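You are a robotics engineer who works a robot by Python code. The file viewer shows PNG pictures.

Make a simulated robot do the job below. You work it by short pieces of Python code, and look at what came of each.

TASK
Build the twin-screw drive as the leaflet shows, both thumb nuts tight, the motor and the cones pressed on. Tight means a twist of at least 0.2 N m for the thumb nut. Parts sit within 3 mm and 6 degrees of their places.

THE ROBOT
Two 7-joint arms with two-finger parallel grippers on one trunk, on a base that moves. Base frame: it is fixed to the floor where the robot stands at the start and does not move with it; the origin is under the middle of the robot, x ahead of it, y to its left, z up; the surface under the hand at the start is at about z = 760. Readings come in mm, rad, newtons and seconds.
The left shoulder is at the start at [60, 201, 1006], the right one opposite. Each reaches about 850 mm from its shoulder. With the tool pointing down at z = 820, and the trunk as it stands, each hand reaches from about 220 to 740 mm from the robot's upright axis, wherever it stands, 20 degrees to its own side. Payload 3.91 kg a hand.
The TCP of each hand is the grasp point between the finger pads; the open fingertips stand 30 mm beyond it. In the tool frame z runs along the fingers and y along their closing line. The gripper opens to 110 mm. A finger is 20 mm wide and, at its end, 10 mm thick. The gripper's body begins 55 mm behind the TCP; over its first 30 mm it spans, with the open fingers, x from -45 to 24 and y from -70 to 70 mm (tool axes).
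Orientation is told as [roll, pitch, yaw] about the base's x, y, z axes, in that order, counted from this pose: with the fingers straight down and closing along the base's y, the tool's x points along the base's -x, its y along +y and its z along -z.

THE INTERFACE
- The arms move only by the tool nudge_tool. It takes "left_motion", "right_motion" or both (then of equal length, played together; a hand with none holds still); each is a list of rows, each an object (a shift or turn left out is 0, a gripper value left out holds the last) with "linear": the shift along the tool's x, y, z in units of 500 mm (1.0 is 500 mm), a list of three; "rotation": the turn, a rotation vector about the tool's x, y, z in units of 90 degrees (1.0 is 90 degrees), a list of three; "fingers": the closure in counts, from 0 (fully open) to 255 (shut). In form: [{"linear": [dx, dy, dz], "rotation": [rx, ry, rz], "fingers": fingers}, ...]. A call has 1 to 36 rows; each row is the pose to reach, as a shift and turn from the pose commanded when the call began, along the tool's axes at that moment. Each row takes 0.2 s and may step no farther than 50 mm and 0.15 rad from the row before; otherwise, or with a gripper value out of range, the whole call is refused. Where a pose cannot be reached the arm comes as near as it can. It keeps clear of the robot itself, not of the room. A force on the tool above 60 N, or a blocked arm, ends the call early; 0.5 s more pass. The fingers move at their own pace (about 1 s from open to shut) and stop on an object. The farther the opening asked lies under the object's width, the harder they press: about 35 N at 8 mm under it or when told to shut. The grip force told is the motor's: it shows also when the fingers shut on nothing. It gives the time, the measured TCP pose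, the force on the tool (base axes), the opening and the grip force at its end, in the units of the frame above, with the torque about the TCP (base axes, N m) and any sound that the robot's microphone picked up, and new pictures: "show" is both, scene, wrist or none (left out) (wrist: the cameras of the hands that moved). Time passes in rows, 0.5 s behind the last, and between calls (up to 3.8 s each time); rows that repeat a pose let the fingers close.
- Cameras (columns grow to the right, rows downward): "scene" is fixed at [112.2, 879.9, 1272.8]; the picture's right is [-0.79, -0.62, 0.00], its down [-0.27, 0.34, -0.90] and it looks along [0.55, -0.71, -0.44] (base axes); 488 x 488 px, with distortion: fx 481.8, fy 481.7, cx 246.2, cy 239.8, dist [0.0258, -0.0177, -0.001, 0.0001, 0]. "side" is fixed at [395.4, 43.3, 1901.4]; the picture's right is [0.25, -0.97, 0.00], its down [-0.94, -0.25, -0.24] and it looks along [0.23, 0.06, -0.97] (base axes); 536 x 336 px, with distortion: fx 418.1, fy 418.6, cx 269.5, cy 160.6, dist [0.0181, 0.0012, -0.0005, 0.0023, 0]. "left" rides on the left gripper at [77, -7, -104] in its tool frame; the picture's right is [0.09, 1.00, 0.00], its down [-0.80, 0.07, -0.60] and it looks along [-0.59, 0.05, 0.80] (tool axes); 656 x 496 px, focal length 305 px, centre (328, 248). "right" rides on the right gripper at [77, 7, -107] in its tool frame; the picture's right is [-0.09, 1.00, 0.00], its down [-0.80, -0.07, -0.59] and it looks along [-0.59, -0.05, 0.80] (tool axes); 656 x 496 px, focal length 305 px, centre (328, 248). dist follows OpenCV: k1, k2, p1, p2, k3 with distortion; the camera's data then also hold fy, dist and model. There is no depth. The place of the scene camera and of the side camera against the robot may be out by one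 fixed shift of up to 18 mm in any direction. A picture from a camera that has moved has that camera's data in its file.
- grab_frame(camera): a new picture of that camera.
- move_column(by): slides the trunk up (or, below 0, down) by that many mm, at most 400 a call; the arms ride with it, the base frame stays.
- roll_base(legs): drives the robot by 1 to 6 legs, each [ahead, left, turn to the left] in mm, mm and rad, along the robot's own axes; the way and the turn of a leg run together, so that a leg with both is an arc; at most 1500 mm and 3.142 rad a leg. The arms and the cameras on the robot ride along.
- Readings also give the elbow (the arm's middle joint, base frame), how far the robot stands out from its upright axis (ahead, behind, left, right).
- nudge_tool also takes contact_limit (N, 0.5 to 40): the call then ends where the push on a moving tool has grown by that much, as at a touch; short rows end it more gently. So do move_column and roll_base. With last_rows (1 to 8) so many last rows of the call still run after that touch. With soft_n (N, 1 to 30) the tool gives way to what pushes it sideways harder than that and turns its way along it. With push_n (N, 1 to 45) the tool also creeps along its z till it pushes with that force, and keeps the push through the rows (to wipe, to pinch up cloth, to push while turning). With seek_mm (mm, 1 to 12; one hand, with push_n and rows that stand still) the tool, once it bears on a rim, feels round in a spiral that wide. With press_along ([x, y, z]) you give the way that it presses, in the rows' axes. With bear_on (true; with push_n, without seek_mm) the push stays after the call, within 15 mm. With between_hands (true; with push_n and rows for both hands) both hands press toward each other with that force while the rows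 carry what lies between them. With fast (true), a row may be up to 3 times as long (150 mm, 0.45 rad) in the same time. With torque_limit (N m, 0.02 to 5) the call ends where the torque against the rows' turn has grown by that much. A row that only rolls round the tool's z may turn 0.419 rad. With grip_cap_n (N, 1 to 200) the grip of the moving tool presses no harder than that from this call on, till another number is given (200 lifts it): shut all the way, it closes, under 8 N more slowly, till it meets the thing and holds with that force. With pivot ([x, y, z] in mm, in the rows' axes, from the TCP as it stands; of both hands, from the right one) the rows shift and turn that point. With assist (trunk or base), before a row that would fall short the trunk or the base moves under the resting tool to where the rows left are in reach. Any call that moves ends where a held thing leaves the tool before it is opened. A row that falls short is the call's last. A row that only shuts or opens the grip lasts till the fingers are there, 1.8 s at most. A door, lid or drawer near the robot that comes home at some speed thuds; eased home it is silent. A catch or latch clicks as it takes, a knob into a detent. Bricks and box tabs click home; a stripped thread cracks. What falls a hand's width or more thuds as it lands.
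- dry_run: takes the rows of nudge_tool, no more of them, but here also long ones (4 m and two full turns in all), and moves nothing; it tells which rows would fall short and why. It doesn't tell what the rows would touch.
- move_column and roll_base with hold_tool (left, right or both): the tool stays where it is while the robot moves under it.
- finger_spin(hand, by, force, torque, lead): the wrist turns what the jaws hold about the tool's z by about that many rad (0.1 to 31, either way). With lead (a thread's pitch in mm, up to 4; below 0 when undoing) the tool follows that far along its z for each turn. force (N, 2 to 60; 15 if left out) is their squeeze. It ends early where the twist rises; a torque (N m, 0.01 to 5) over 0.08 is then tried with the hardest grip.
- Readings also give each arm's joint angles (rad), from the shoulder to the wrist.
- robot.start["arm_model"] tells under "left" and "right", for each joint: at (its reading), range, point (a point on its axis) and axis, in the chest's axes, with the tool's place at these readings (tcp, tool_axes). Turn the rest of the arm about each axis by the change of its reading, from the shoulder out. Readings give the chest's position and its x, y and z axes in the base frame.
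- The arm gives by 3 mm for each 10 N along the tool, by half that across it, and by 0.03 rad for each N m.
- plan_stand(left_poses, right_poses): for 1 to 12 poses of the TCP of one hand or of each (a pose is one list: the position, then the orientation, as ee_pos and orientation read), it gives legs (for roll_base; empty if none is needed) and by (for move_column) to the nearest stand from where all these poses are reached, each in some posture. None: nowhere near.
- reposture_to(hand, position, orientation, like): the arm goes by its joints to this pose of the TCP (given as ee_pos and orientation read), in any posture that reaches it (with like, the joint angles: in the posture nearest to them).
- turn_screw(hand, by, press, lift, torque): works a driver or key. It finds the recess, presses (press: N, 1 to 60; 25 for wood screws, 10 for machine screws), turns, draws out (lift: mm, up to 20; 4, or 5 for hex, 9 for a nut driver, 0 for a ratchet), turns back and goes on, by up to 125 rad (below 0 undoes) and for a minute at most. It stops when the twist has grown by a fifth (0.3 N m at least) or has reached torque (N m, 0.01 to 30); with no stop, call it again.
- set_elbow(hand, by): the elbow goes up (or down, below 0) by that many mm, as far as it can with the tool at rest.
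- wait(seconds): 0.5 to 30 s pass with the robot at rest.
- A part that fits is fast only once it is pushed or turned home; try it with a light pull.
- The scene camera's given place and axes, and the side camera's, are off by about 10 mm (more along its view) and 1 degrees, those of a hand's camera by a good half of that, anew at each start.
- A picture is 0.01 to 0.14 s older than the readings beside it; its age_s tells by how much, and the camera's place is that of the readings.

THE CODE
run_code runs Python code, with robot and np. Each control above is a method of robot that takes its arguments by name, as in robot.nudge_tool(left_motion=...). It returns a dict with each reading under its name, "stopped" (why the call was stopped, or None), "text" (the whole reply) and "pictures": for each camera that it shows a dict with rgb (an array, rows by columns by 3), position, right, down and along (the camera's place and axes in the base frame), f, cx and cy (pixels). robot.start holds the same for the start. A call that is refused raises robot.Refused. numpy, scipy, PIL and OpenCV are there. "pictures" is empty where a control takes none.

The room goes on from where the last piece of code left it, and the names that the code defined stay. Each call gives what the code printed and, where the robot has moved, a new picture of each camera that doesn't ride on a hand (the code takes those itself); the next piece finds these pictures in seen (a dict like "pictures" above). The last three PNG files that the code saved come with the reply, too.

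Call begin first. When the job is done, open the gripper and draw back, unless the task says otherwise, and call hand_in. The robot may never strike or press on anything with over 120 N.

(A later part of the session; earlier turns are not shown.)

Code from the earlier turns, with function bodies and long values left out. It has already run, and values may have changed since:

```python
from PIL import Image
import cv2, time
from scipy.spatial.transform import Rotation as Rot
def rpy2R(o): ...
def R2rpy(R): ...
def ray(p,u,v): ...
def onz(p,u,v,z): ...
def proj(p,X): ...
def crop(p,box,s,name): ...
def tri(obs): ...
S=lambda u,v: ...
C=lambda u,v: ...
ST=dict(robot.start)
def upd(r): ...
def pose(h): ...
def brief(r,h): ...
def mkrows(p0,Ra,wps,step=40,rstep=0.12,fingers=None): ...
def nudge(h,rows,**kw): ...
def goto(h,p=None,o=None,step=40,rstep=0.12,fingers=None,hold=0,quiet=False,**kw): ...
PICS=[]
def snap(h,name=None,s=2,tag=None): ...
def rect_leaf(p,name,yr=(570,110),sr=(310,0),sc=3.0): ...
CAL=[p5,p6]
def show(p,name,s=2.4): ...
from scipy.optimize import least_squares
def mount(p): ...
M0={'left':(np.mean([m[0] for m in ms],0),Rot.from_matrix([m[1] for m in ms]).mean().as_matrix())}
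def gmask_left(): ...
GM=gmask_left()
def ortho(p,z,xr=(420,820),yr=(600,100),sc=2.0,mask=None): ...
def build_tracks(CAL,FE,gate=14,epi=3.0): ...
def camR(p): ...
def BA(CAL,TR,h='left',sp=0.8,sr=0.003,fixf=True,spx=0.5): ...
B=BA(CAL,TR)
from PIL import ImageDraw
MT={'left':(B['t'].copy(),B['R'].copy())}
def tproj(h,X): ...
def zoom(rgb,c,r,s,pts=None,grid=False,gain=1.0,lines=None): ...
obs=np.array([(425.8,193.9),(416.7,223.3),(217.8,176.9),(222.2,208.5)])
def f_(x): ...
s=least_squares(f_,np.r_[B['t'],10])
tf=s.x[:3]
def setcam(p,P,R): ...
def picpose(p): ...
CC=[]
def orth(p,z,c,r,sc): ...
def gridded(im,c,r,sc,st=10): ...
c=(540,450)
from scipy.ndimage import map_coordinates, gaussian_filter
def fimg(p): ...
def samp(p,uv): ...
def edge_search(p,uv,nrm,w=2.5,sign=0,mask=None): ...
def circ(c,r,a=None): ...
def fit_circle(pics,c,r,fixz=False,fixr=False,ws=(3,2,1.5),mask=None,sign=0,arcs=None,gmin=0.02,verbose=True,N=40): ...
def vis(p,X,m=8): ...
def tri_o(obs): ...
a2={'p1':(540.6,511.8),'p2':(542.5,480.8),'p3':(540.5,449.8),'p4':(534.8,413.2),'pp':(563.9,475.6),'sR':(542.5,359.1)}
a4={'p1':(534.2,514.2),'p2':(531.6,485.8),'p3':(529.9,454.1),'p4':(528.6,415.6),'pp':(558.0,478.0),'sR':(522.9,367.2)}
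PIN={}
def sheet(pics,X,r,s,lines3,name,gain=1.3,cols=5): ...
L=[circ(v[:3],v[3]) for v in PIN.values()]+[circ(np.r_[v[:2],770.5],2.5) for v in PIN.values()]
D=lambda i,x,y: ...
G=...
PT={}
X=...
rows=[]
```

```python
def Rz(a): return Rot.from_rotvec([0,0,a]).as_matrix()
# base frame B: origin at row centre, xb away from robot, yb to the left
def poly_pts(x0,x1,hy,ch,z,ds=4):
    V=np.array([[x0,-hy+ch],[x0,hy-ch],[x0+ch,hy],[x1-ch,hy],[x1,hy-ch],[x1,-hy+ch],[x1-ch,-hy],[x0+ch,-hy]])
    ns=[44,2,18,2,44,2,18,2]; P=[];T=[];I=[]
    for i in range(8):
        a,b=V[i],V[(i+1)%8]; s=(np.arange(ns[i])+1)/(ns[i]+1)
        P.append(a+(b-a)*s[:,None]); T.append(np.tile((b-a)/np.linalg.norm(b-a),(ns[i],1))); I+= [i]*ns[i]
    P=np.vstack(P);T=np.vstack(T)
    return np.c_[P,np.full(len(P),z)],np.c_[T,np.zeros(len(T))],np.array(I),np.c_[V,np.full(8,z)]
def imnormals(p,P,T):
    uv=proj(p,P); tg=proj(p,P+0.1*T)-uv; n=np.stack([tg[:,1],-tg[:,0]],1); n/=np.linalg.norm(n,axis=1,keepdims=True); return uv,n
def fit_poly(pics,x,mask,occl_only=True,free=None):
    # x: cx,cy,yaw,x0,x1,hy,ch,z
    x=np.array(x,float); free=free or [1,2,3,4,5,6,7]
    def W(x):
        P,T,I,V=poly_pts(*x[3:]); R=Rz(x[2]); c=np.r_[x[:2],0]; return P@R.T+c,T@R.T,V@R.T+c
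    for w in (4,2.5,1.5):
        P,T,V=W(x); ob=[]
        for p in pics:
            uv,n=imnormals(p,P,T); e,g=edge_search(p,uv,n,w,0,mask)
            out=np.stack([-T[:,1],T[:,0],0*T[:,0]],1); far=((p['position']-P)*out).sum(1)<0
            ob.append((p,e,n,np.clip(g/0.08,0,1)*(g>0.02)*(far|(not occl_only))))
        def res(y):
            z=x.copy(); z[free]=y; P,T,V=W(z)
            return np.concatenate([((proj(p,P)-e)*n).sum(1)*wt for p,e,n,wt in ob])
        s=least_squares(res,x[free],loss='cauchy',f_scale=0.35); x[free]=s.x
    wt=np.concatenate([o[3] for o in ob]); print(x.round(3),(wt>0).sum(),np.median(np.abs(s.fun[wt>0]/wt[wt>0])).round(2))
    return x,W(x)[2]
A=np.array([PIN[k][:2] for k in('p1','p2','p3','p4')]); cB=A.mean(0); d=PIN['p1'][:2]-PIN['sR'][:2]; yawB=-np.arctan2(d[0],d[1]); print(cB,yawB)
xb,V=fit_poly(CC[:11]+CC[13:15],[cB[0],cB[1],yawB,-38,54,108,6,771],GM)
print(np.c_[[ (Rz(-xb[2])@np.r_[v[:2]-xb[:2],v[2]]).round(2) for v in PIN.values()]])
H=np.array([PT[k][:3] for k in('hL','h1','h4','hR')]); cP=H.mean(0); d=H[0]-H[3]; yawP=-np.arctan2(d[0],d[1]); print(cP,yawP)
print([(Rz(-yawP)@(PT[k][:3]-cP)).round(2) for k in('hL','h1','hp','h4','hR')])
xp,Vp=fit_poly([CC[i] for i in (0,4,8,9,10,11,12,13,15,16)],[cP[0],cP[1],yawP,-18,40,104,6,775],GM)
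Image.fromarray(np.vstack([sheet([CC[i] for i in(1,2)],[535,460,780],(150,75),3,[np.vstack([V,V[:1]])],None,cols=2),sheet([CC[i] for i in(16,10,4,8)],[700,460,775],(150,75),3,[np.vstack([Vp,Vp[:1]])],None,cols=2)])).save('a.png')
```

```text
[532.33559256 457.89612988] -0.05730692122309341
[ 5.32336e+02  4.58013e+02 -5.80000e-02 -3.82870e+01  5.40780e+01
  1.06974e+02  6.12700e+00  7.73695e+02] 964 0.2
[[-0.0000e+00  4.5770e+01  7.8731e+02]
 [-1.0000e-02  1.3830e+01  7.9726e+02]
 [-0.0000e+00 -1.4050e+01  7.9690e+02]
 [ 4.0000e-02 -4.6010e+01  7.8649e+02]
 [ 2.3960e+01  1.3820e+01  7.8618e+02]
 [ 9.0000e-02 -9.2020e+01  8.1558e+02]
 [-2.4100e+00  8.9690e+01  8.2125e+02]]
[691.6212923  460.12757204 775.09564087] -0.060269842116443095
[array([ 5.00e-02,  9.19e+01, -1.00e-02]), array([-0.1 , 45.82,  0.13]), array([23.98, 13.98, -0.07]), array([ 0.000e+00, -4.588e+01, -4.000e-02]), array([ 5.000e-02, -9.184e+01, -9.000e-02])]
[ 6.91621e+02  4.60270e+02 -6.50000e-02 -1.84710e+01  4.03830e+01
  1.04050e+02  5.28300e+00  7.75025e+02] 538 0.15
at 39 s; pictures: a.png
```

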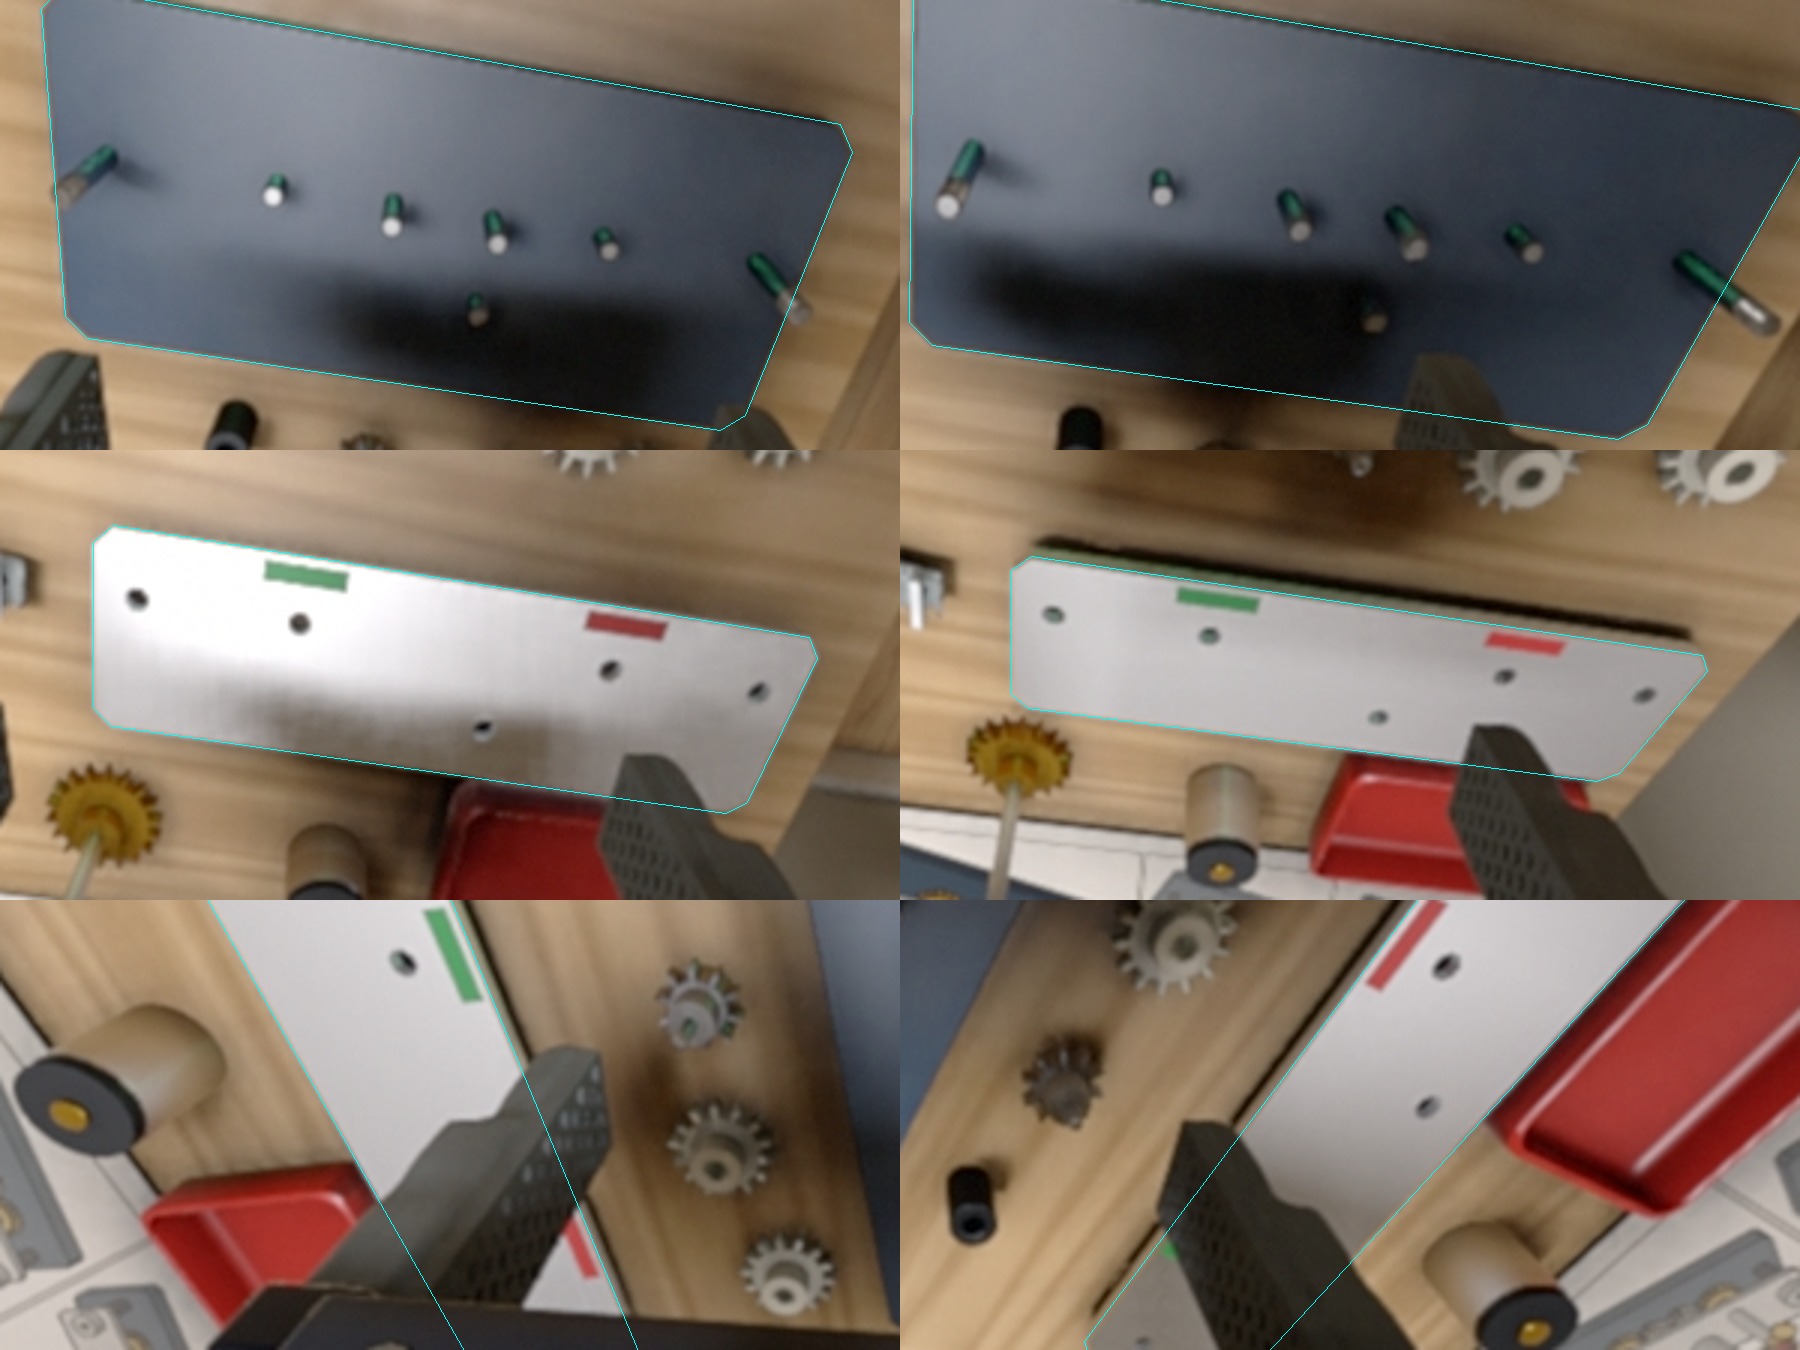

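```python
BASE=dict(c=np.array([532.34,457.95]),yaw=-0.0578)
BM={'p1':(0,46,786.7),'p2':(0,14,796.9),'p3':(0,-14,796.9),'p4':(0,-46,786.7),'pp':(24,14,786.4),'sL':(0,92,815.6),'sR':(0,-92,815.6)}
def BW(x,y=None,z=None):
    if isinstance(x,str): x,y,z=BM[x]
    return Rz(BASE['yaw'])@np.array([x,y,z],float)+np.r_[BASE['c'],0]
POLY=list(xb[3:])
def finger_mask(h,w,extra=None):
    m=np.full((496,656),255,np.uint8)
    def hull(P): cv2.fillConvexPoly(m,cv2.convexHull(tproj(h,P).astype(np.float32)).astype(np.int32),0)
    for s in(1,-1):
        hull([[x,s*(w/2+y),z] for x in(-11,11) for y in(-0.5,11) for z in(31,-10)])
        hull([[x,s*(w/2+y),z] for x in(-13,13) for y in(-0.5,20) for z in(12,-60)])
    hull([[x,y,z] for x in(-45,26) for y in(-72,72) for z in(-53,-85)])
    m[325:]=0
    for P in (extra or []): hull(P)
    return cv2.erode(m,np.ones((5,5),np.uint8))
def cyl(c,r,z0,z1): return np.vstack([circ([c[0],c[1],z0],r),circ([c[0],c[1],z1],r)])
def maskworld(m,p,Ps):
    m=m.copy()
    for P in Ps:
        if ((P-p['position'])@p['along']).min()<5: continue
        cv2.fillConvexPoly(m,cv2.convexHull(proj(p,P).astype(np.float32)).astype(np.int32),0)
    return m
OCC=[]   # world hulls that hide base edges
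def locate(p,circles,held=None,poly=True,prior=None,sp=(1.5,1.5,0.8),sr=0.002,name=None,ws=(5,3,1.5,1.5),polys=None):
    h=p['hand']; P0,Rr=picpose(p) if prior is None else prior
    m=finger_mask(h,p['w'],held); x=np.zeros(6)
    cam=lambda x:setcam(p,P0+x[:3],Rot.from_rotvec(x[3:]).as_matrix()@Rr)
    fimg(p); S=[]
    if poly:
        P,T,I,V=poly_pts(*POLY); R=Rz(BASE['yaw']); P=P@R.T+np.r_[BASE['c'],0]; T=T@R.T
        out=np.stack([-T[:,1],T[:,0],0*T[:,0]],1); far=((cam(x)['position']-P)*out).sum(1)<0
        S.append((P[far],T[far],0,maskworld(m,cam(x),OCC),0.6))
    for (P,T,wgt) in (polys or []): S.append((P,T,0,m,wgt))
    a=np.linspace(0,2*np.pi,20,endpoint=False)
    for c,r in circles:
        S.append((circ(c,r,a),np.stack([-np.sin(a),np.cos(a),0*a],1),1,m,1.0))
    for it,w in enumerate(ws):
        q=cam(x); ob=[]
        for P,T,kind,mk,wg in S:
            if kind==1 and it==0 and poly: continue
            uv,n=imnormals(q,P,T); e,g=edge_search(q,uv,n,min(w,2) if kind and poly else w,0,mk)
            ob.append((P,e,n,wg*np.clip(g/0.08,0,1)*(g>0.02)))
        P,e,n,wt=[np.concatenate([o[i] for o in ob]) for i in range(4)]
        def res(x):
            d=((proj(cam(x),P)-e)*n).sum(1)/0.35
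            return np.r_[np.sign(d)*np.sqrt(np.log1p(d*d))*wt*0.6,x[:3]/sp,x[3:]/sr]
        x=least_squares(res,x,x_scale=[1,1,1,.003,.003,.003]).x
    q=cam(x); d=np.abs(((proj(q,P)-e)*n).sum(1))[wt>0]
    q['fit']=(len(d),round(float(np.median(d)),2)); q['dx']=x
    if name:
        im=Image.fromarray((255*(p['rgb'][:330]/255)**0.8).astype(np.uint8)).resize((656*2,660),Image.BICUBIC); dr=ImageDraw.Draw(im)
        for u,k in zip(proj(q,P),wt):
            if k>0: dr.point([(u[0]+.5)*2,(u[1]+.5)*2],fill=(0,255,255))
        im.rotate(180).save(name)
    return q
CMD={}
def resync(h):
    CMD[h]=pose(h)
resync('left')
def mv(h,p=None,o=None,d=None,step=40,rstep=0.12,fingers=None,hold=1,quiet=False,gain=0.0,via=None,**kw):
    p0,Ra=CMD[h]
    p=(p0 if p is None else np.array(p,float))+(0 if d is None else np.array(d,float))
    R1=Ra if o is None else (np.array(o) if np.ndim(o)==2 else rpy2R(o))
    rows=mkrows(p0,Ra,(via or [])+[(p,R1)],step,rstep,fingers); rows+=[rows[-1]]*hold
    assert len(rows)<=36,len(rows)
    r=nudge(h,rows,**kw); pm,Rm=pose(h)
    if r['stopped'] or any(k in kw for k in('push_n','soft_n')) or np.linalg.norm(pm-p)>6: CMD[h]=(pm,Rm)
    else: CMD[h]=(p+gain*(pm-p),Rot.from_rotvec(gain*Rot.from_matrix(Rm@R1.T).as_rotvec()).as_matrix()@R1)
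    if not quiet: brief(r,h)
    return r
Y90=np.pi/2+BASE['yaw']
mv('left',[560,440,900],[0,0,Y90])
pins=[(BW(k),2.12) for k in('p1','p2','p3','p4','pp')]
LOG=[]
def logit():
    p=snap('left'); q=locate(p,pins,name='a.png'); c,Rc=CMD['left']
    rv=lambda R:(Rot.from_matrix(R@Rc.T).as_rotvec()*1000).round(1)
    pp,Rp=picpose(p)
    print('cmd',c.round(1),'vis',(q['P']-c).round(2),rv(q['Rt']),'pic',(pp-c).round(2),rv(Rp),'read',(p['tcp']-c).round(1),rv(p['R']),q['fit']); LOG.append(q)
mv('left',[530,470,860],quiet=True); logit()
for d in [(0,0,0),(1,0,0),(1,0,0),(-1,0,0),(-1,0,0),(0,1,0),(0,-1,0),(0,0,-10),(0,0,-10),(0,0,10),(0,20,0),(0,-20,0),(20,0,0),(-20,0,0)]:
    mv('left',d=d,quiet=True); logit()
```

```text
left pos [558.4, 440.4, 898.3] ori [0.002, -0.002, 1.512] F [0.7, 0.4, -0.2] T [-0.01, 0.0, 0.03] w 110.2 ff 0.1 stop None
cmd [530. 470. 860.] vis [-1.08 -0.38 -1.27] [-1.5  1.2  0.8] pic [-0.5  -0.65 -1.93] [-1.7  1.7 -0.5] read [-2.1 -0.3 -2.8] [ 1.  -0.1 -1. ] (170, 0.13)
cmd [530. 470. 860.] vis [-0.7  -0.63 -0.86] [-0.6  2.   1.3] pic [-0.13 -0.98 -1.47] [-0.9  2.4  0.1] read [-1.8 -0.6 -2.4] [ 1.1  1.9 -1. ] (172, 0.17)
cmd [531. 470. 860.] vis [-0.37 -1.01 -1.  ] [0.9 3.7 0.7] pic [-1.04 -0.86 -1.81] [ 1.1  4.8 -1.7] read [-0.6 -1.5 -2.2] [ 1.1  1.9 -1. ] (170, 0.15)
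cmd [532. 470. 860.] vis [-0.38 -0.03 -0.2 ] [2.1 0.9 1.4] pic [-1.39  0.46 -1.52] [2.3 1.7 0.5] read [-1.  -0.4 -0.9] [ 2.  -0.1  0. ] (171, 0.12)
cmd [531. 470. 860.] vis [-0.74 -0.51 -1.21] [0.3 2.9 1.4] pic [-0.22 -0.51 -1.75] [ 0.7  3.7 -0.5] read [-1.5  0.4 -2.2] [ 2.1  0.9 -2. ] (176, 0.19)
cmd [530. 470. 860.] vis [-0.29 -0.5  -0.67] [0.8 1.7 0.2] pic [-0.07  1.11 -2.23] [ 0.8  2.4 -2.1] read [-1.6 -0.3 -1.4] [ 2.1  0.9 -2. ] (173, 0.15)
cmd [530. 471. 860.] vis [-0.15 -1.02 -0.22] [0.1 1.8 0.9] pic [-0.69 -0.76 -0.78] [ 0.2  2.4 -0.4] read [-1.4  0.  -1.1] [ 2.1  0.9 -2. ] (175, 0.13)
cmd [530. 470. 860.] vis [-0.01 -0.49 -0.96] [-0.1  1.7  1.2] pic [ 0.2   0.13 -2.79] [ 0.1  2.3 -0.2] read [-1.1 -1.5 -3.2] [3.1 1.8 0. ] (172, 0.17)
cmd [530. 470. 850.] vis [-0.01 -0.3  -1.51] [1.9 2.4 1.6] pic [ 0.14 -0.54 -2.42] [ 2.3  2.9 -0.2] read [-0.5 -0.3 -3.2] [3.1 1.8 0. ] (166, 0.17)
cmd [530. 470. 840.] vis [-0.35 -0.84 -1.63] [1.2 1.9 0.5] pic [-0.32 -0.71 -2.47] [ 1.7  2.  -0.8] read [-1.4  0.3 -2.3] [3.1 1.8 0. ] (158, 0.16)
cmd [530. 470. 850.] vis [ 0.07 -0.02 -0.88] [1.  0.1 0.9] pic [ 1.31 -0.06 -1.92] [ 1.2  0.4 -0.3] read [-0.4  0.7 -0.8] [ 1.  -0.1 -1. ] (165, 0.18)
cmd [530. 490. 850.] vis [-0.48 -1.4  -0.36] [0.2 0.2 0.7] pic [ 0.44 -0.43 -1.47] [ 0.5  0.1 -1.6] read [-1.9 -1.6 -1.7] [0.1 1.  2. ] (165, 0.14)
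cmd [530. 470. 850.] vis [ 0.34 -0.89  0.49] [1.5 2.2 0.7] pic [ 0.31 -0.2  -0.66] [ 1.8  2.9 -1.1] read [-0.6 -0.3 -1. ] [ 2.1  1.9 -2. ] (171, 0.15)
cmd [550. 470. 850.] vis [-0.45 -1.5  -0.34] [0.3 3.  1.3] pic [-1.7  -0.45 -1.78] [0.3 2.9 0.4] read [-1.1 -1.2 -0.4] [2.1 1.9 1. ] (165, 0.14)
cmd [530. 470. 850.] vis [-0.33 -0.39 -0.65] [0.8 0.9 1. ] pic [-0.1  -0.01 -2.75] [ 0.7  1.5 -0.3] read [-3.2 -0.2 -1.1] [ 1.  -0.1 -2. ] (166, 0.18)
at 51 s; pictures: scene, side, a.png
```

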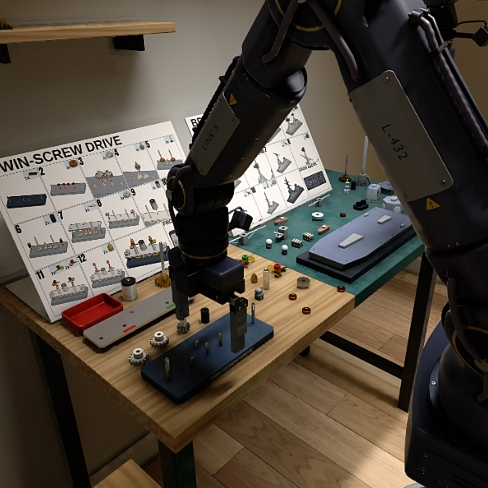

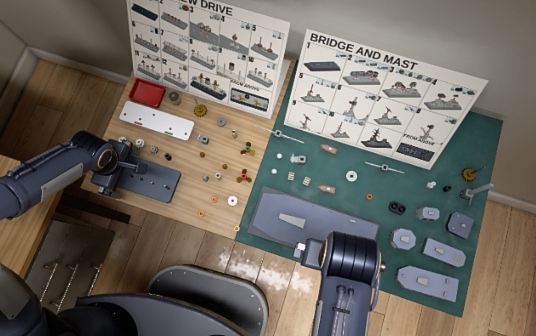

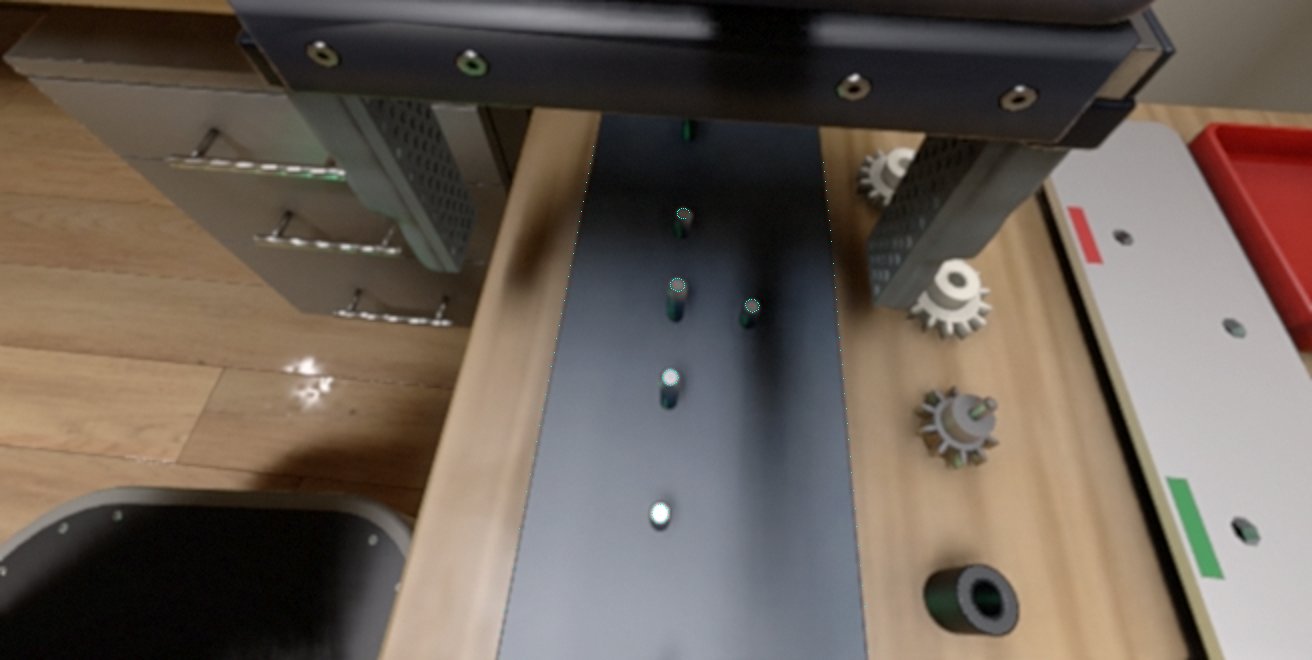

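```python
for i,q in enumerate(LOG):
    out=[]
    for k in('p4','p3','p2','pp'):
        x=fit_circle([q],BW(k),2.12,fixz=True,ws=(1.5,1.5),sign=-1,verbose=False); out+=list(proj(q,x[:3])[0])
    print(i,np.round(out,2))
```

```text
0 [324.02  70.6  319.25 135.92 315.85 180.86 279.64 170.81]
1 [324.63  70.97 319.78 136.1  316.39 180.88 280.31 170.73]
2 [326.79  71.66 321.82 136.69 318.29 181.45 282.28 171.28]
3 [329.06  69.41 323.92 134.5  320.24 179.38 284.23 169.33]
4 [326.34  70.76 321.4  135.99 317.83 180.85 281.6  170.71]
5 [325.33  70.53 320.5  135.68 317.14 180.38 281.11 170.34]
6 [325.66  69.42 320.81 134.59 317.41 179.5  281.29 169.45]
7 [325.93  70.86 321.06 135.88 317.46 180.61 281.45 170.59]
8 [325.87  72.72 320.77 141.04 316.96 187.67 279.27 176.68]
9 [325.08  76.78 319.78 148.14 316.14 196.08 277.01 184.52]
10 [326.34  71.95 321.06 140.38 317.34 186.72 279.87 176.04]
11 [326.35  27.89 320.78 103.69 316.97 156.37 277.21 146.35]
12 [326.48  73.54 321.36 141.07 317.82 187.16 280.29 176.4 ]
13 [362.95  76.73 355.56 143.85 348.9  189.61 310.75 178.72]
14 [325.39  72.88 320.25 140.88 316.75 187.27 279.41 176.42]
at 51 s; pictures: none, as the robot has not moved
```

```python
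VAR={'left':[1.0,1.0],'right':[1.0,1.0]}
def kf(h,pm,Rm,vm=0.65,vr=1.0):
    p,R=CMD[h]; v=VAR[h]; k=v[0]/(v[0]+vm); kr=v[1]/(v[1]+vr)
    CMD[h]=(p+k*(pm-p),Rot.from_rotvec(kr*Rot.from_matrix(Rm@R.T).as_rotvec()).as_matrix()@R); v[0]*=1-k; v[1]*=1-kr
def resync(h,keepR=False):
    pm,Rm=pose(h)
    if keepR: CMD[h]=(pm,CMD[h][1]); VAR[h][0]=0.65; VAR[h][1]+=0.3
    else: CMD[h]=(pm,Rm); VAR[h]=[0.65,1.0]
def cnt(w): return int(np.clip(round(255*(1-w/110.)),0,255))
def mv(h,p=None,o=None,d=None,step=40,rstep=0.12,w=None,hold=1,quiet=False,via=None,**kw):
    p0,Ra=CMD[h]
    p=(p0 if p is None else np.array(p,float))+(0 if d is None else np.array(d,float))
    R1=Ra if o is None else (np.array(o) if np.ndim(o)==2 else rpy2R(o))
    via=[(np.array(a,float),(Ra if b is None else (b if np.ndim(b)==2 else rpy2R(b)))) for a,b in (via or [])]
    rows=mkrows(p0,Ra,via+[(p,R1)],step,rstep,None if w is None else cnt(w)); rows+=[rows[-1]]*hold
    assert len(rows)<=36,len(rows)
    r=nudge(h,rows,**kw); pm,Rm=pose(h)
    if r['stopped'] or any(k in kw for k in('push_n','soft_n')) or np.linalg.norm(pm-p)>6:
        resync(h)
        if not r['stopped'] and not any(k in kw for k in('push_n','soft_n')): print('OFF TARGET',p,pm); print(r['text'])
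    else:
        CMD[h]=(p,R1); VAR[h][0]+=0.01+min(np.linalg.norm(p-p0)/300,1)*0.15; VAR[h][1]+=0.01+0.1*np.linalg.norm(Rot.from_matrix(R1@Ra.T).as_rotvec())
        if np.linalg.norm(r[h+'_contact_force'])<2.5: kf(h,pm,Rm)
    if not quiet: brief(r,h)
    return r
def look(h='left',name=None,s=2):
    p=snap(h,name,s); pp,Rp=picpose(p)
    if np.linalg.norm(ST[h+'_contact_force'])<2.5: kf(h,pp,Rp,0.65,0.7)
    q=setcam(p,*CMD[h]); PICS[-1]=q; return q
def view(qs,X,r=45,s=8,lines3=(),name='a.png',gain=1.3):
    qs=qs if isinstance(qs,list) else [qs]
    im=np.hstack([zoom(q['rgb'],proj(q,X)[0],r,s,lines=[proj(q,L) for L in lines3],gain=gain)[::-1,::-1] for q in qs])
    if name: Image.fromarray(im).save(name)
    return im
resync('left'); resync('right')
ZT=758.5
mv('left',[530,470,880],w=32)
mv('left',[531.4,240,880],[0,0,Y90])
mv('left',[531.4,240,ZT+30+22],[0,0,Y90])
q=look(name='b.png')
x=fit_circle([q],[531.4,240,763.5],7.5,fixz=True,mask=finger_mask('left',q['w']))
view(q,x[:3],lines3=[circ(x[:3],x[3]),circ(np.r_[x[:2],ZT],x[3])]); print(CMD)
```

```text
left pos [531.7, 469.3, 878.9] ori [0.003, 0.0, 1.512] F [-0.3, 1.1, 0.4] T [0.01, -0.01, -0.03] w 31.2 ff 0.0 stop None
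left pos [531.1, 238.7, 879.4] ori [0.003, -0.002, 1.512] F [1.3, -0.1, 0.8] T [-0.03, -0.03, -0.01] w 31.2 ff 0.1 stop None
left pos [532.0, 241.1, 812.0] ori [0.005, -0.002, 1.512] F [-1.0, 0.3, 0.3] T [0.02, -0.01, -0.01] w 31.2 ff 0.0 stop None
  circle [529.69 239.66 763.5    7.89] n 39 med 0.24
{'left': (array([531.92915046, 240.41546783, 810.72946004]), array([[-5.72370028e-02, -9.98359318e-01, -1.61181449e-03],
       [-9.98360287e-01,  5.72355925e-02,  9.07962620e-04],
       [-8.14219785e-04,  1.66114064e-03, -9.99998289e-01]])), 'right': (array([ 437.9,  -58.7, 1081. ]), array([[-9.99993500e-01,  1.99999867e-03, -2.99998950e-03],
       [ 1.99998967e-03,  9.99998000e-01,  5.99998700e-06],
       [ 2.99999550e-03, -4.23516474e-22, -9.99995500e-01]]))}
at 55 s; pictures: scene, side, b.png, a.png
```

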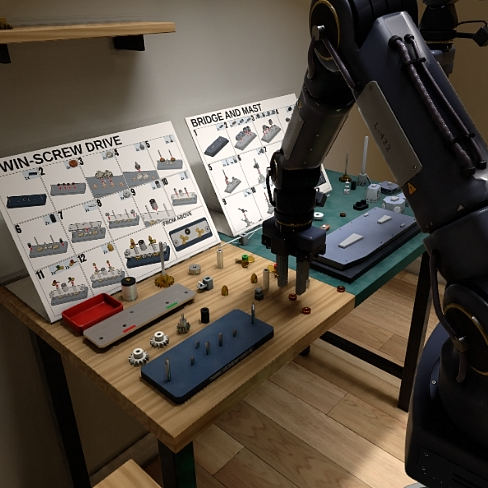

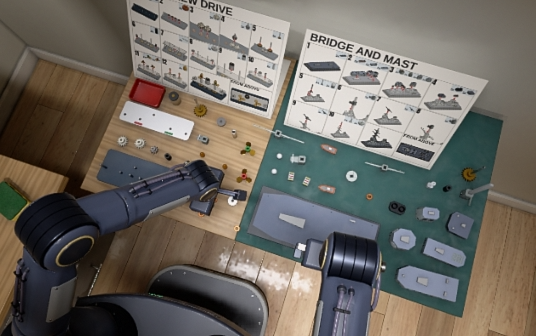

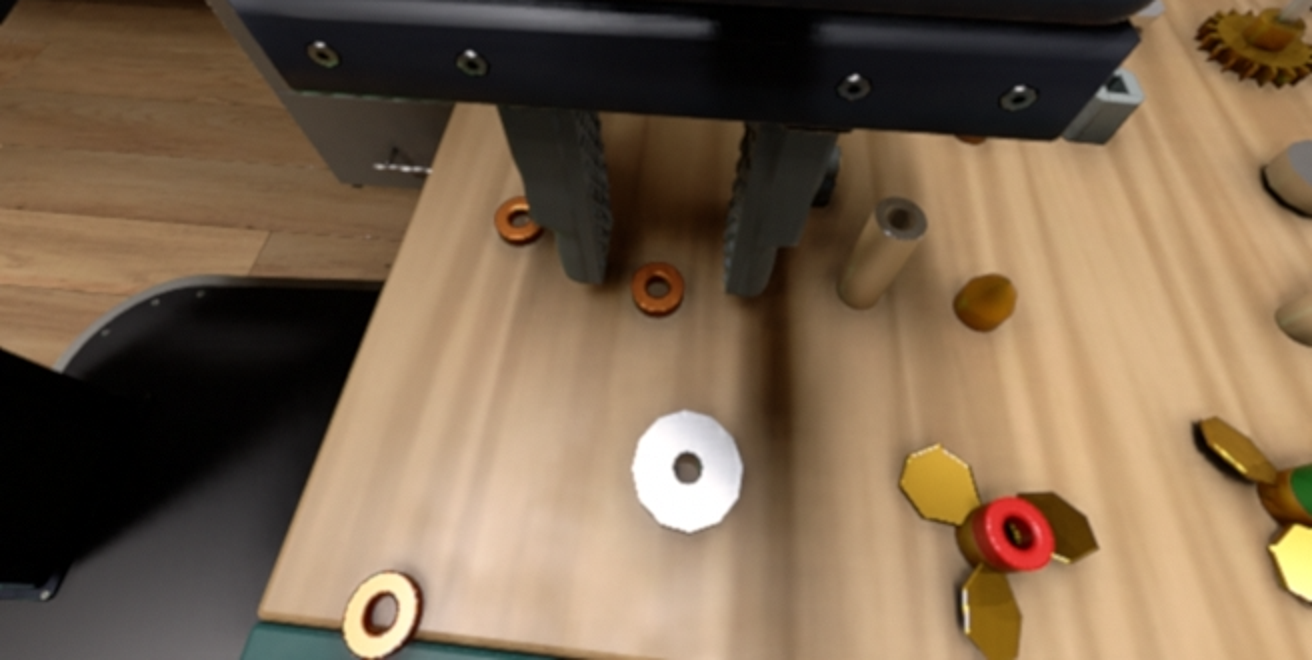

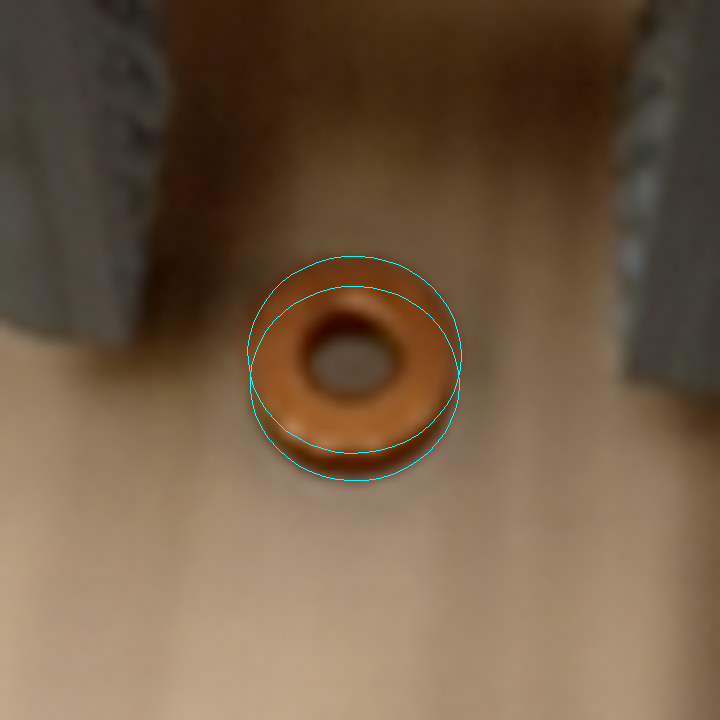

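```python
mv('left',[x[0],x[1],ZT+30+6],[0,0,Y90])
q1=look()
r=mv('left',d=[0,0,-9],step=1.0,contact_limit=2.5,hold=0)
print(r['text'])
r=upd(robot.wait(seconds=0.6)); brief(r,'left')
q2=look()
view([q1,q2],x[:3],lines3=[circ(x[:3],x[3]),circ(np.r_[x[:2],ZT],x[3])]); print(CMD['left'][0],q1['P'])
```

```text
left pos [530.9, 239.5, 795.2] ori [0.005, 0.0, 1.512] F [-0.7, -0.2, -0.1] T [0.02, 0.01, 0.02] w 31.2 ff 0.0 stop None
left pos [532.2, 239.8, 789.5] ori [0.003, 0.0, 1.512] F [0.2, 0.8, 0.5] T [-0.01, -0.02, 0.0] w 31.2 ff 0.1 stop stopped in row 7 (left hand): the force on the tool changed by as much as was asked; the commanded pose now lies on the row's line, as far along as the tool got
time_s: 57.9
left_ee_pos: [532.2, 239.8, 789.5]
left_orientation: [0.003, 0.0, 1.512]
left_contact_force: [0.2, 0.8, 0.5]
left_torque: [-0.01, -0.02, 0.0]
left_width: 31.2
left_finger_force: 0.1
left_joint angles: [-0.586, 0.983, -0.183, 1.651, -0.25, 0.695, 2.194]
left_elbow: [376.3, 366.6, 1235.9]
right_ee_pos: [437.7, -59.4, 1081.0]
right_orientation: [0.0, 0.003, -0.002]
right_contact_force: [-0.6, 0.8, -0.1]
right_torque: [-0.02, 0.0, 0.03]
right_width: 110.2
right_finger_force: 0.0
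right_joint angles: [-0.117, -0.04, -0.117, 1.737, -0.358, 1.452, 0.045]
right_elbow: [127.5, -72.1, 1324.6]
left joints allow a turn about the tool's z of: [5.76, -1.745]
trunk travel left (down, up): [-451.0, 139.0]
robot x, y, heading: [79.7, 245.6, -0.009]
stands out: [509.0, 287.0, 297.0, 381.0]
chest position: [82.8, 245.1, 1007.6]
chest axes: [[1.0, -0.0018, -0.0016], [0.0018, 1.0, 0.0009], [0.0016, -0.0009, 1.0]]
stopped in row 7 (left hand): the force on the tool changed by as much as was asked; the commanded pose now lies on the row's line, as far along as the tool got
left pos [532.1, 239.8, 789.5] ori [0.003, 0.0, 1.512] F [0.3, -0.6, -0.1] T [0.0, 0.01, 0.02] w 31.2 ff 0.1 stop None
[532.20127313 239.91242041 790.20110975] [530.17289395 239.58823669 794.56111566]
at 58 s; pictures: scene, side, a.png
```

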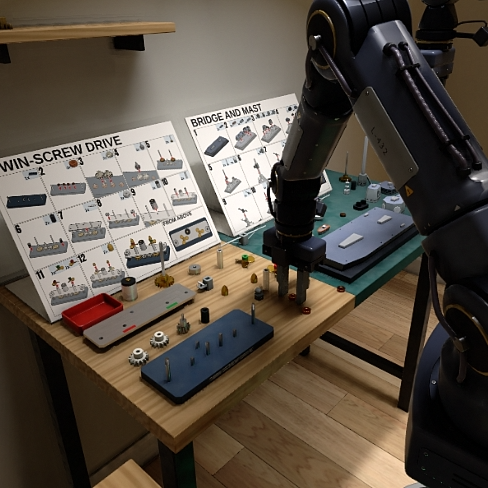

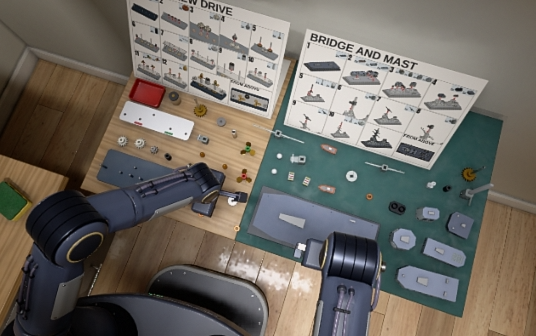

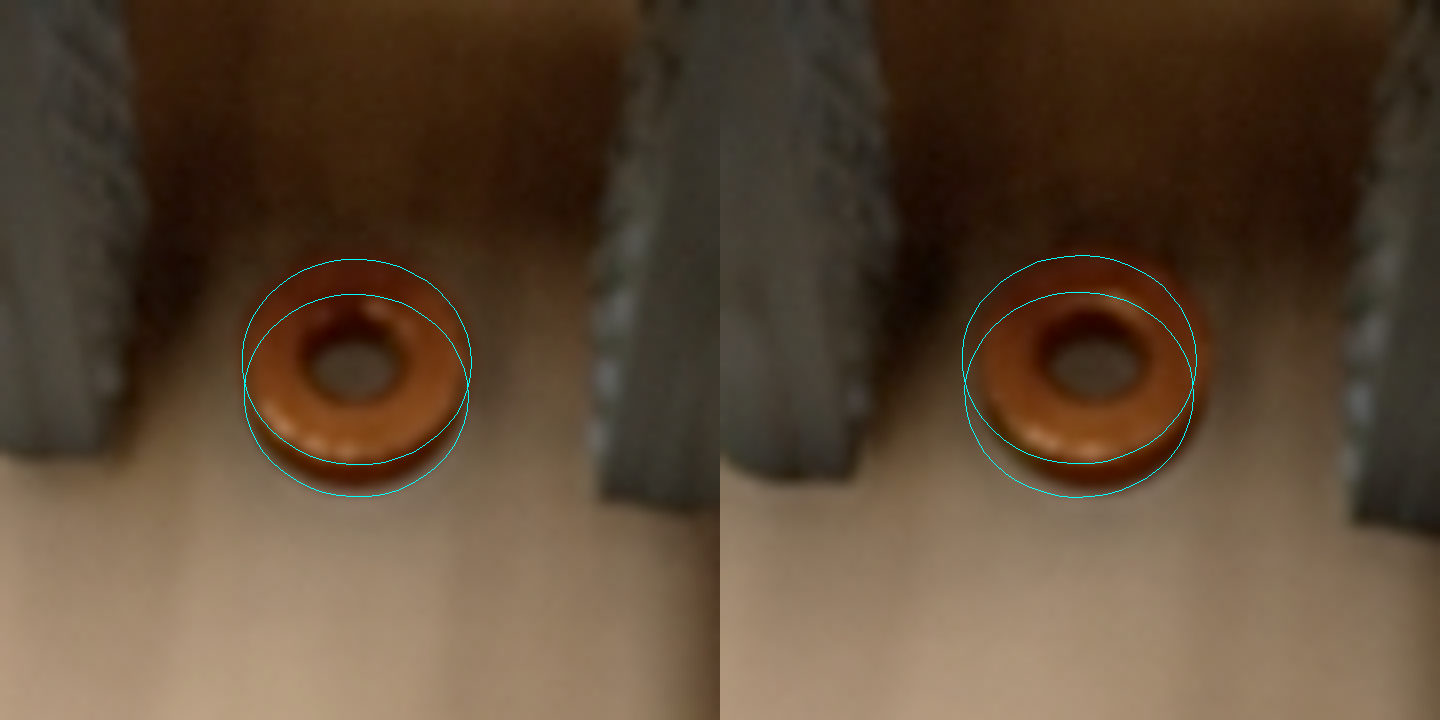

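```python
ZT=759.5
def mv(h,p=None,o=None,d=None,step=40,rstep=0.12,w=None,hold=1,quiet=False,via=None,**kw):
    p0,Ra=CMD[h]
    p=(p0 if p is None else np.array(p,float))+(0 if d is None else np.array(d,float))
    R1=Ra if o is None else (np.array(o) if np.ndim(o)==2 else rpy2R(o))
    via=[(np.array(a,float),(Ra if b is None else (b if np.ndim(b)==2 else rpy2R(b)))) for a,b in (via or [])]
    rows=mkrows(p0,Ra,via+[(p,R1)],step,rstep,None if w is None else cnt(w)); rows+=[rows[-1]]*hold
    assert len(rows)<=36,len(rows)
    r=nudge(h,rows,**kw); pm,Rm=pose(h); sp=any(k in kw for k in('push_n','soft_n'))
    if r['stopped'] and "on the row's line" in r['stopped'] and not via and not sp and np.linalg.norm(p-p0)>0.1:
        u=(p-p0)/np.linalg.norm(p-p0); s=(pm-p0)@u
        CMD[h]=(p0+u*s,Ra@Rot.from_rotvec(Rot.from_matrix(Ra.T@R1).as_rotvec()*s/np.linalg.norm(p-p0)).as_matrix()); VAR[h][0]+=0.2
    elif r['stopped'] or sp or np.linalg.norm(pm-p)>6:
        resync(h)
        if not r['stopped'] and not sp: print('OFF TARGET',p,pm); print(r['text'])
    else:
        CMD[h]=(p,R1); VAR[h][0]+=0.01+min(np.linalg.norm(p-p0)/300,1)*0.15; VAR[h][1]+=0.01+0.1*np.linalg.norm(Rot.from_matrix(R1@Ra.T).as_rotvec())
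        if np.linalg.norm(r[h+'_contact_force'])<2.5: kf(h,pm,Rm)
    if not quiet: brief(r,h)
    snd=[l for l in r['text'].split('\n') if 'sound' in l.lower() or 'heard' in l.lower() or 'micro' in l.lower()]
    if snd: print('   SOUND',snd)
    return r
CMD['left']=(np.array([530.8,239.7,789.8]),rpy2R([0.002,0,Y90]))
mv('left',d=[0,0,0.6])
mv('left',w=0,hold=3,grip_cap_n=20)
qa=look()
mv('left',d=[0,0,20],step=10)
qb=look(name='b.png')
def intool(q):
    t,Rm=MT[q['hand']]; p=dict(q); p.update(position=t,right=Rm[:,0],down=Rm[:,1],along=Rm[:,2]); return p
tq=intool(qb)
xh=fit_circle([tq],[0,0,25.6],7.9,fixz=True,arcs=[(130,230)],fixr=True)
view([intool(qa),tq],[0,0,28],lines3=[circ([0,0,25.6],7.9),circ([0,0,30.6],7.9),circ([0,0,25.6],3.5)],gain=1.6);
```

```text
left pos [532.2, 239.8, 789.6] ori [0.003, 0.0, 1.512] F [0.4, 0.3, -0.6] T [0.01, 0.0, 0.02] w 31.2 ff 0.1 stop None
left pos [531.5, 240.6, 791.8] ori [-0.002, -0.005, 1.513] F [0.5, 0.1, 0.7] T [0.0, -0.01, -0.01] w 15.1 ff 19.1 stop None
left pos [529.1, 239.6, 810.8] ori [-0.004, -0.007, 1.513] F [-0.1, -0.1, 0.7] T [0.02, 0.03, 0.0] w 15.1 ff 19.1 stop None
  circle [ 0.57  0.54 25.6   7.9 ] n 1 med 0.0
at 62 s; pictures: scene, side, b.png, a.png
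```

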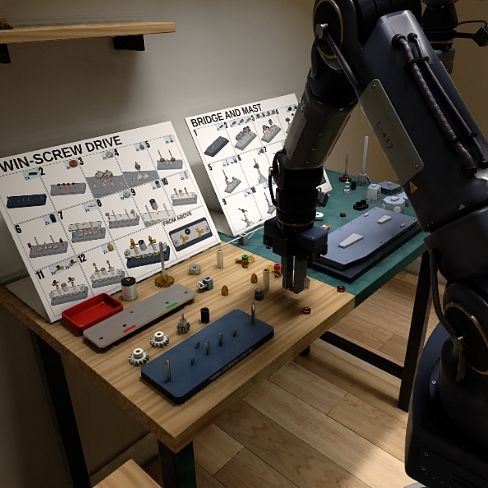

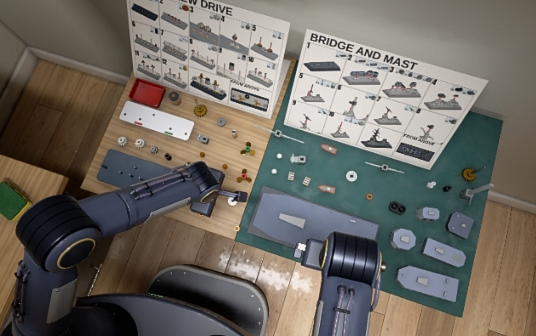

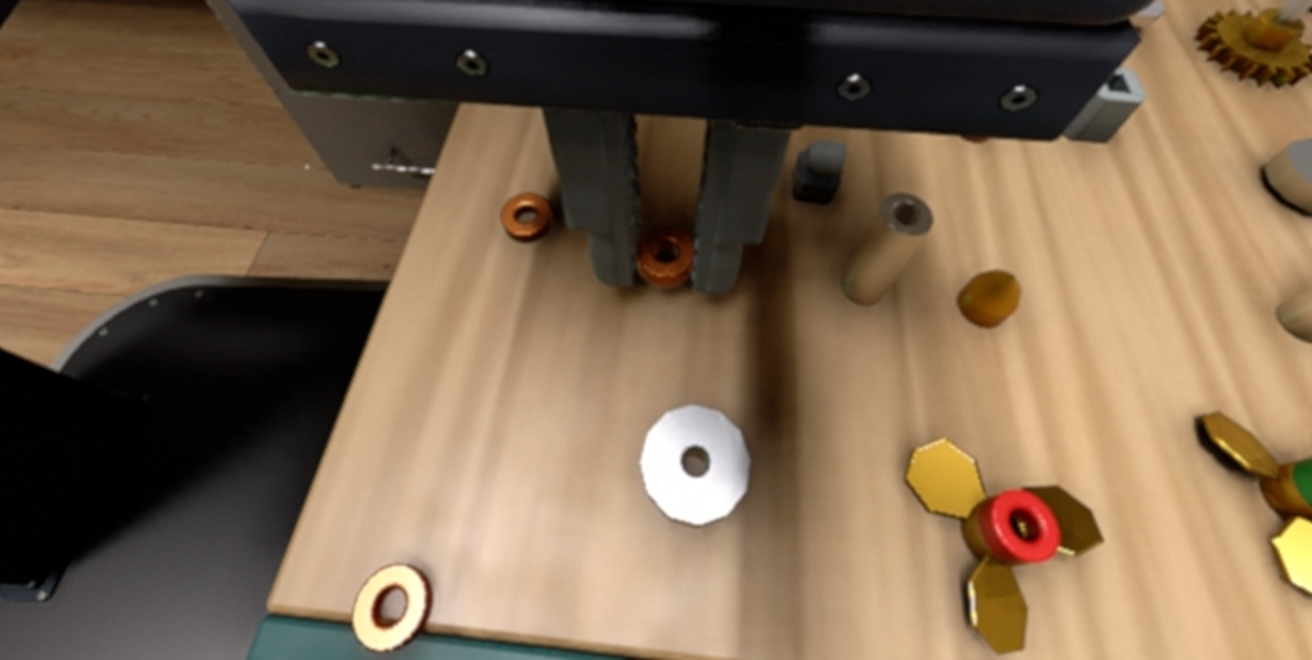

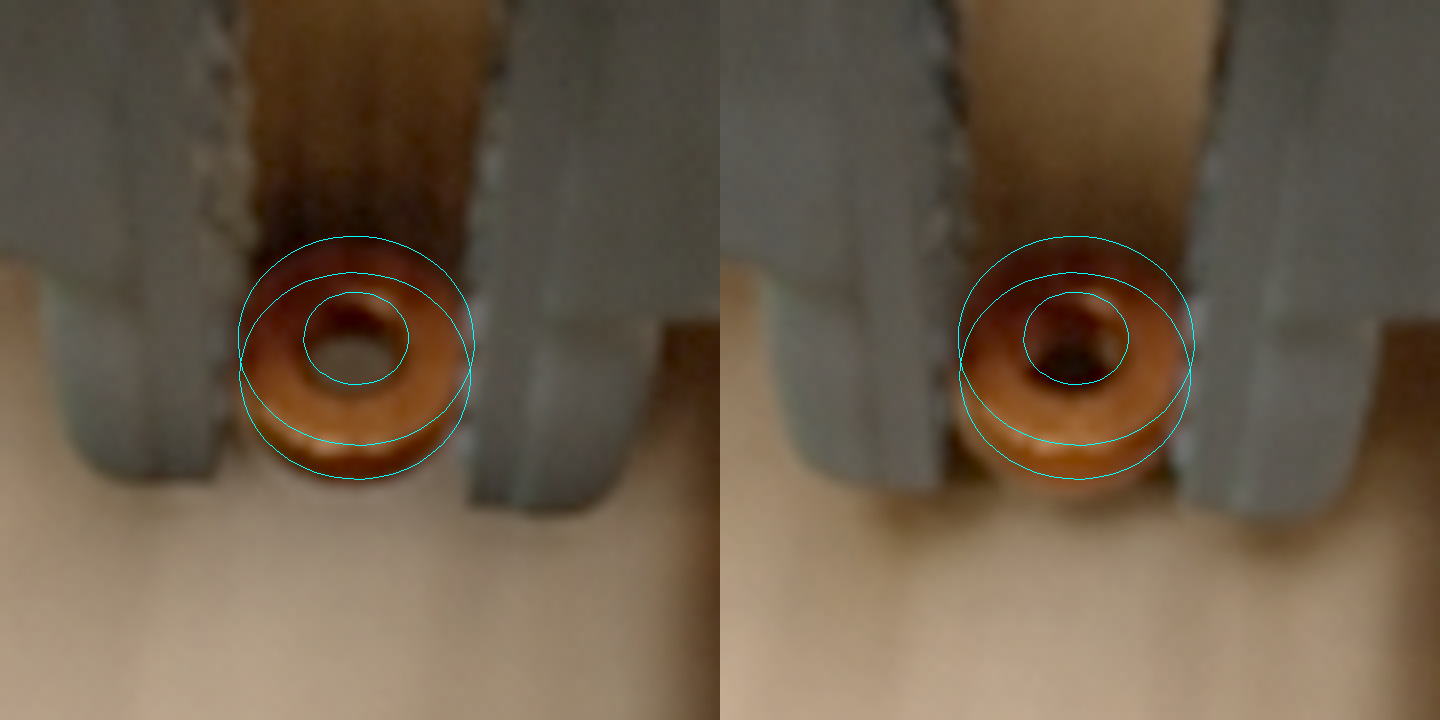

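```python
def fit_rev(p,c,spec,fitz=False,ws=(2.5,1.5,1.5),mask=None,verbose=True,gmin=0.015,zsig=None):
    # spec: list of (dz, r, a0, a1[,sign]); c = (x,y,z) reference
    x=np.array(c,float); free=[0,1,2] if fitz else [0,1]; pics=p if isinstance(p,list) else [p]
    def pts(x,q,da=0):
        a_=np.arctan2(*(q['position']-x)[[1,0]])
        return [circ([x[0],x[1],x[2]+s[0]],s[1],a_+da+np.radians(np.arange(s[2],s[3]+.1,max(4,min(20,45/s[1]))))) for s in spec]
    for w in ws:
        ob=[]
        for q in pics:
            for P,P2,s in zip(pts(x,q),pts(x,q,0.01),spec):
                uv,n=imnormals(q,P,(P2-P)*10); n*=np.sign(((uv-proj(q,[x[0],x[1],x[2]+s[0]]))*n).sum(1))[:,None]
                e,g=edge_search(q,uv,n,w,s[4] if len(s)>4 else 0,mask); ob.append((q,P-x,e,n,np.clip(g/0.06,0,1)*(g>gmin)))
        def res(y):
            z=x.copy(); z[free]=y
            return np.concatenate([((proj(q,P+z)-e)*n).sum(1)*wt for q,P,e,n,wt in ob])
        s_=least_squares(res,x[free],loss='cauchy',f_scale=0.4); x[free]=s_.x
    wt=np.concatenate([o[4] for o in ob]); rr=np.abs(s_.fun[wt>0]/wt[wt>0])
    if verbose: print('  rev',x.round(2),'n',(wt>0).sum(),'/',len(wt),'med',np.median(rr).round(2) if len(rr) else None)
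    return x,[P for P in pts(x,pics[0])]
WSP=lambda s:[(s*5,7.9,115,245),(0,7.9,-65,65),(s*5,7.9,-50,50)]
xa,La=fit_rev(intool(qa),[0.5,0,30.6],WSP(-1)); 
mv('left',[531,240,865])
t_=BW('p1')
mv('left',[t_[0],t_[1],865],[0,0,Y90])
mv('left',[t_[0],t_[1],t_[2]+30.6+22],[0,0,Y90])
q=look(); held=[cyl([0,0],9,24,32)]
q=locate(q,pins,held,prior=CMD['left'],sr=0.004,name='b.png'); print(q['fit'],q['dx'].round(4),q['P'])
xh,Lh=fit_rev(intool(q),[0.5,0,30.6],WSP(-1))
Image.fromarray(np.hstack([view(intool(qa),[0,0,28],lines3=La,name=None,gain=1.6),view(intool(q),[0,0,35],lines3=Lh,name=None,gain=1.6)])).save('a.png')
```

```text
rev [ 0.6   0.39 30.6 ] n 63 / 64 med 0.21
left pos [530.1, 239.7, 865.6] ori [-0.001, -0.005, 1.514] F [-0.4, 0.5, -0.7] T [-0.01, -0.01, -0.01] w 15.1 ff 19.3 stop None
left pos [532.5, 504.9, 864.7] ori [0.001, -0.001, 1.513] F [-0.2, -0.3, -0.8] T [0.03, 0.02, 0.01] w 15.1 ff 18.7 stop None
left pos [535.0, 504.2, 838.8] ori [0.0, -0.001, 1.513] F [-0.8, -0.1, 1.3] T [0.03, -0.02, -0.03] w 15.1 ff 19.1 stop None
(114, 0.13) [ 5.767e-01 -6.077e-01  9.821e-01  4.000e-04 -1.200e-03  1.400e-03] [535.85027664 503.42560418 840.24957267]
  rev [ 0.85  0.29 30.6 ] n 56 / 64 med 0.22
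at 65 s; pictures: scene, side, b.png, a.png
```

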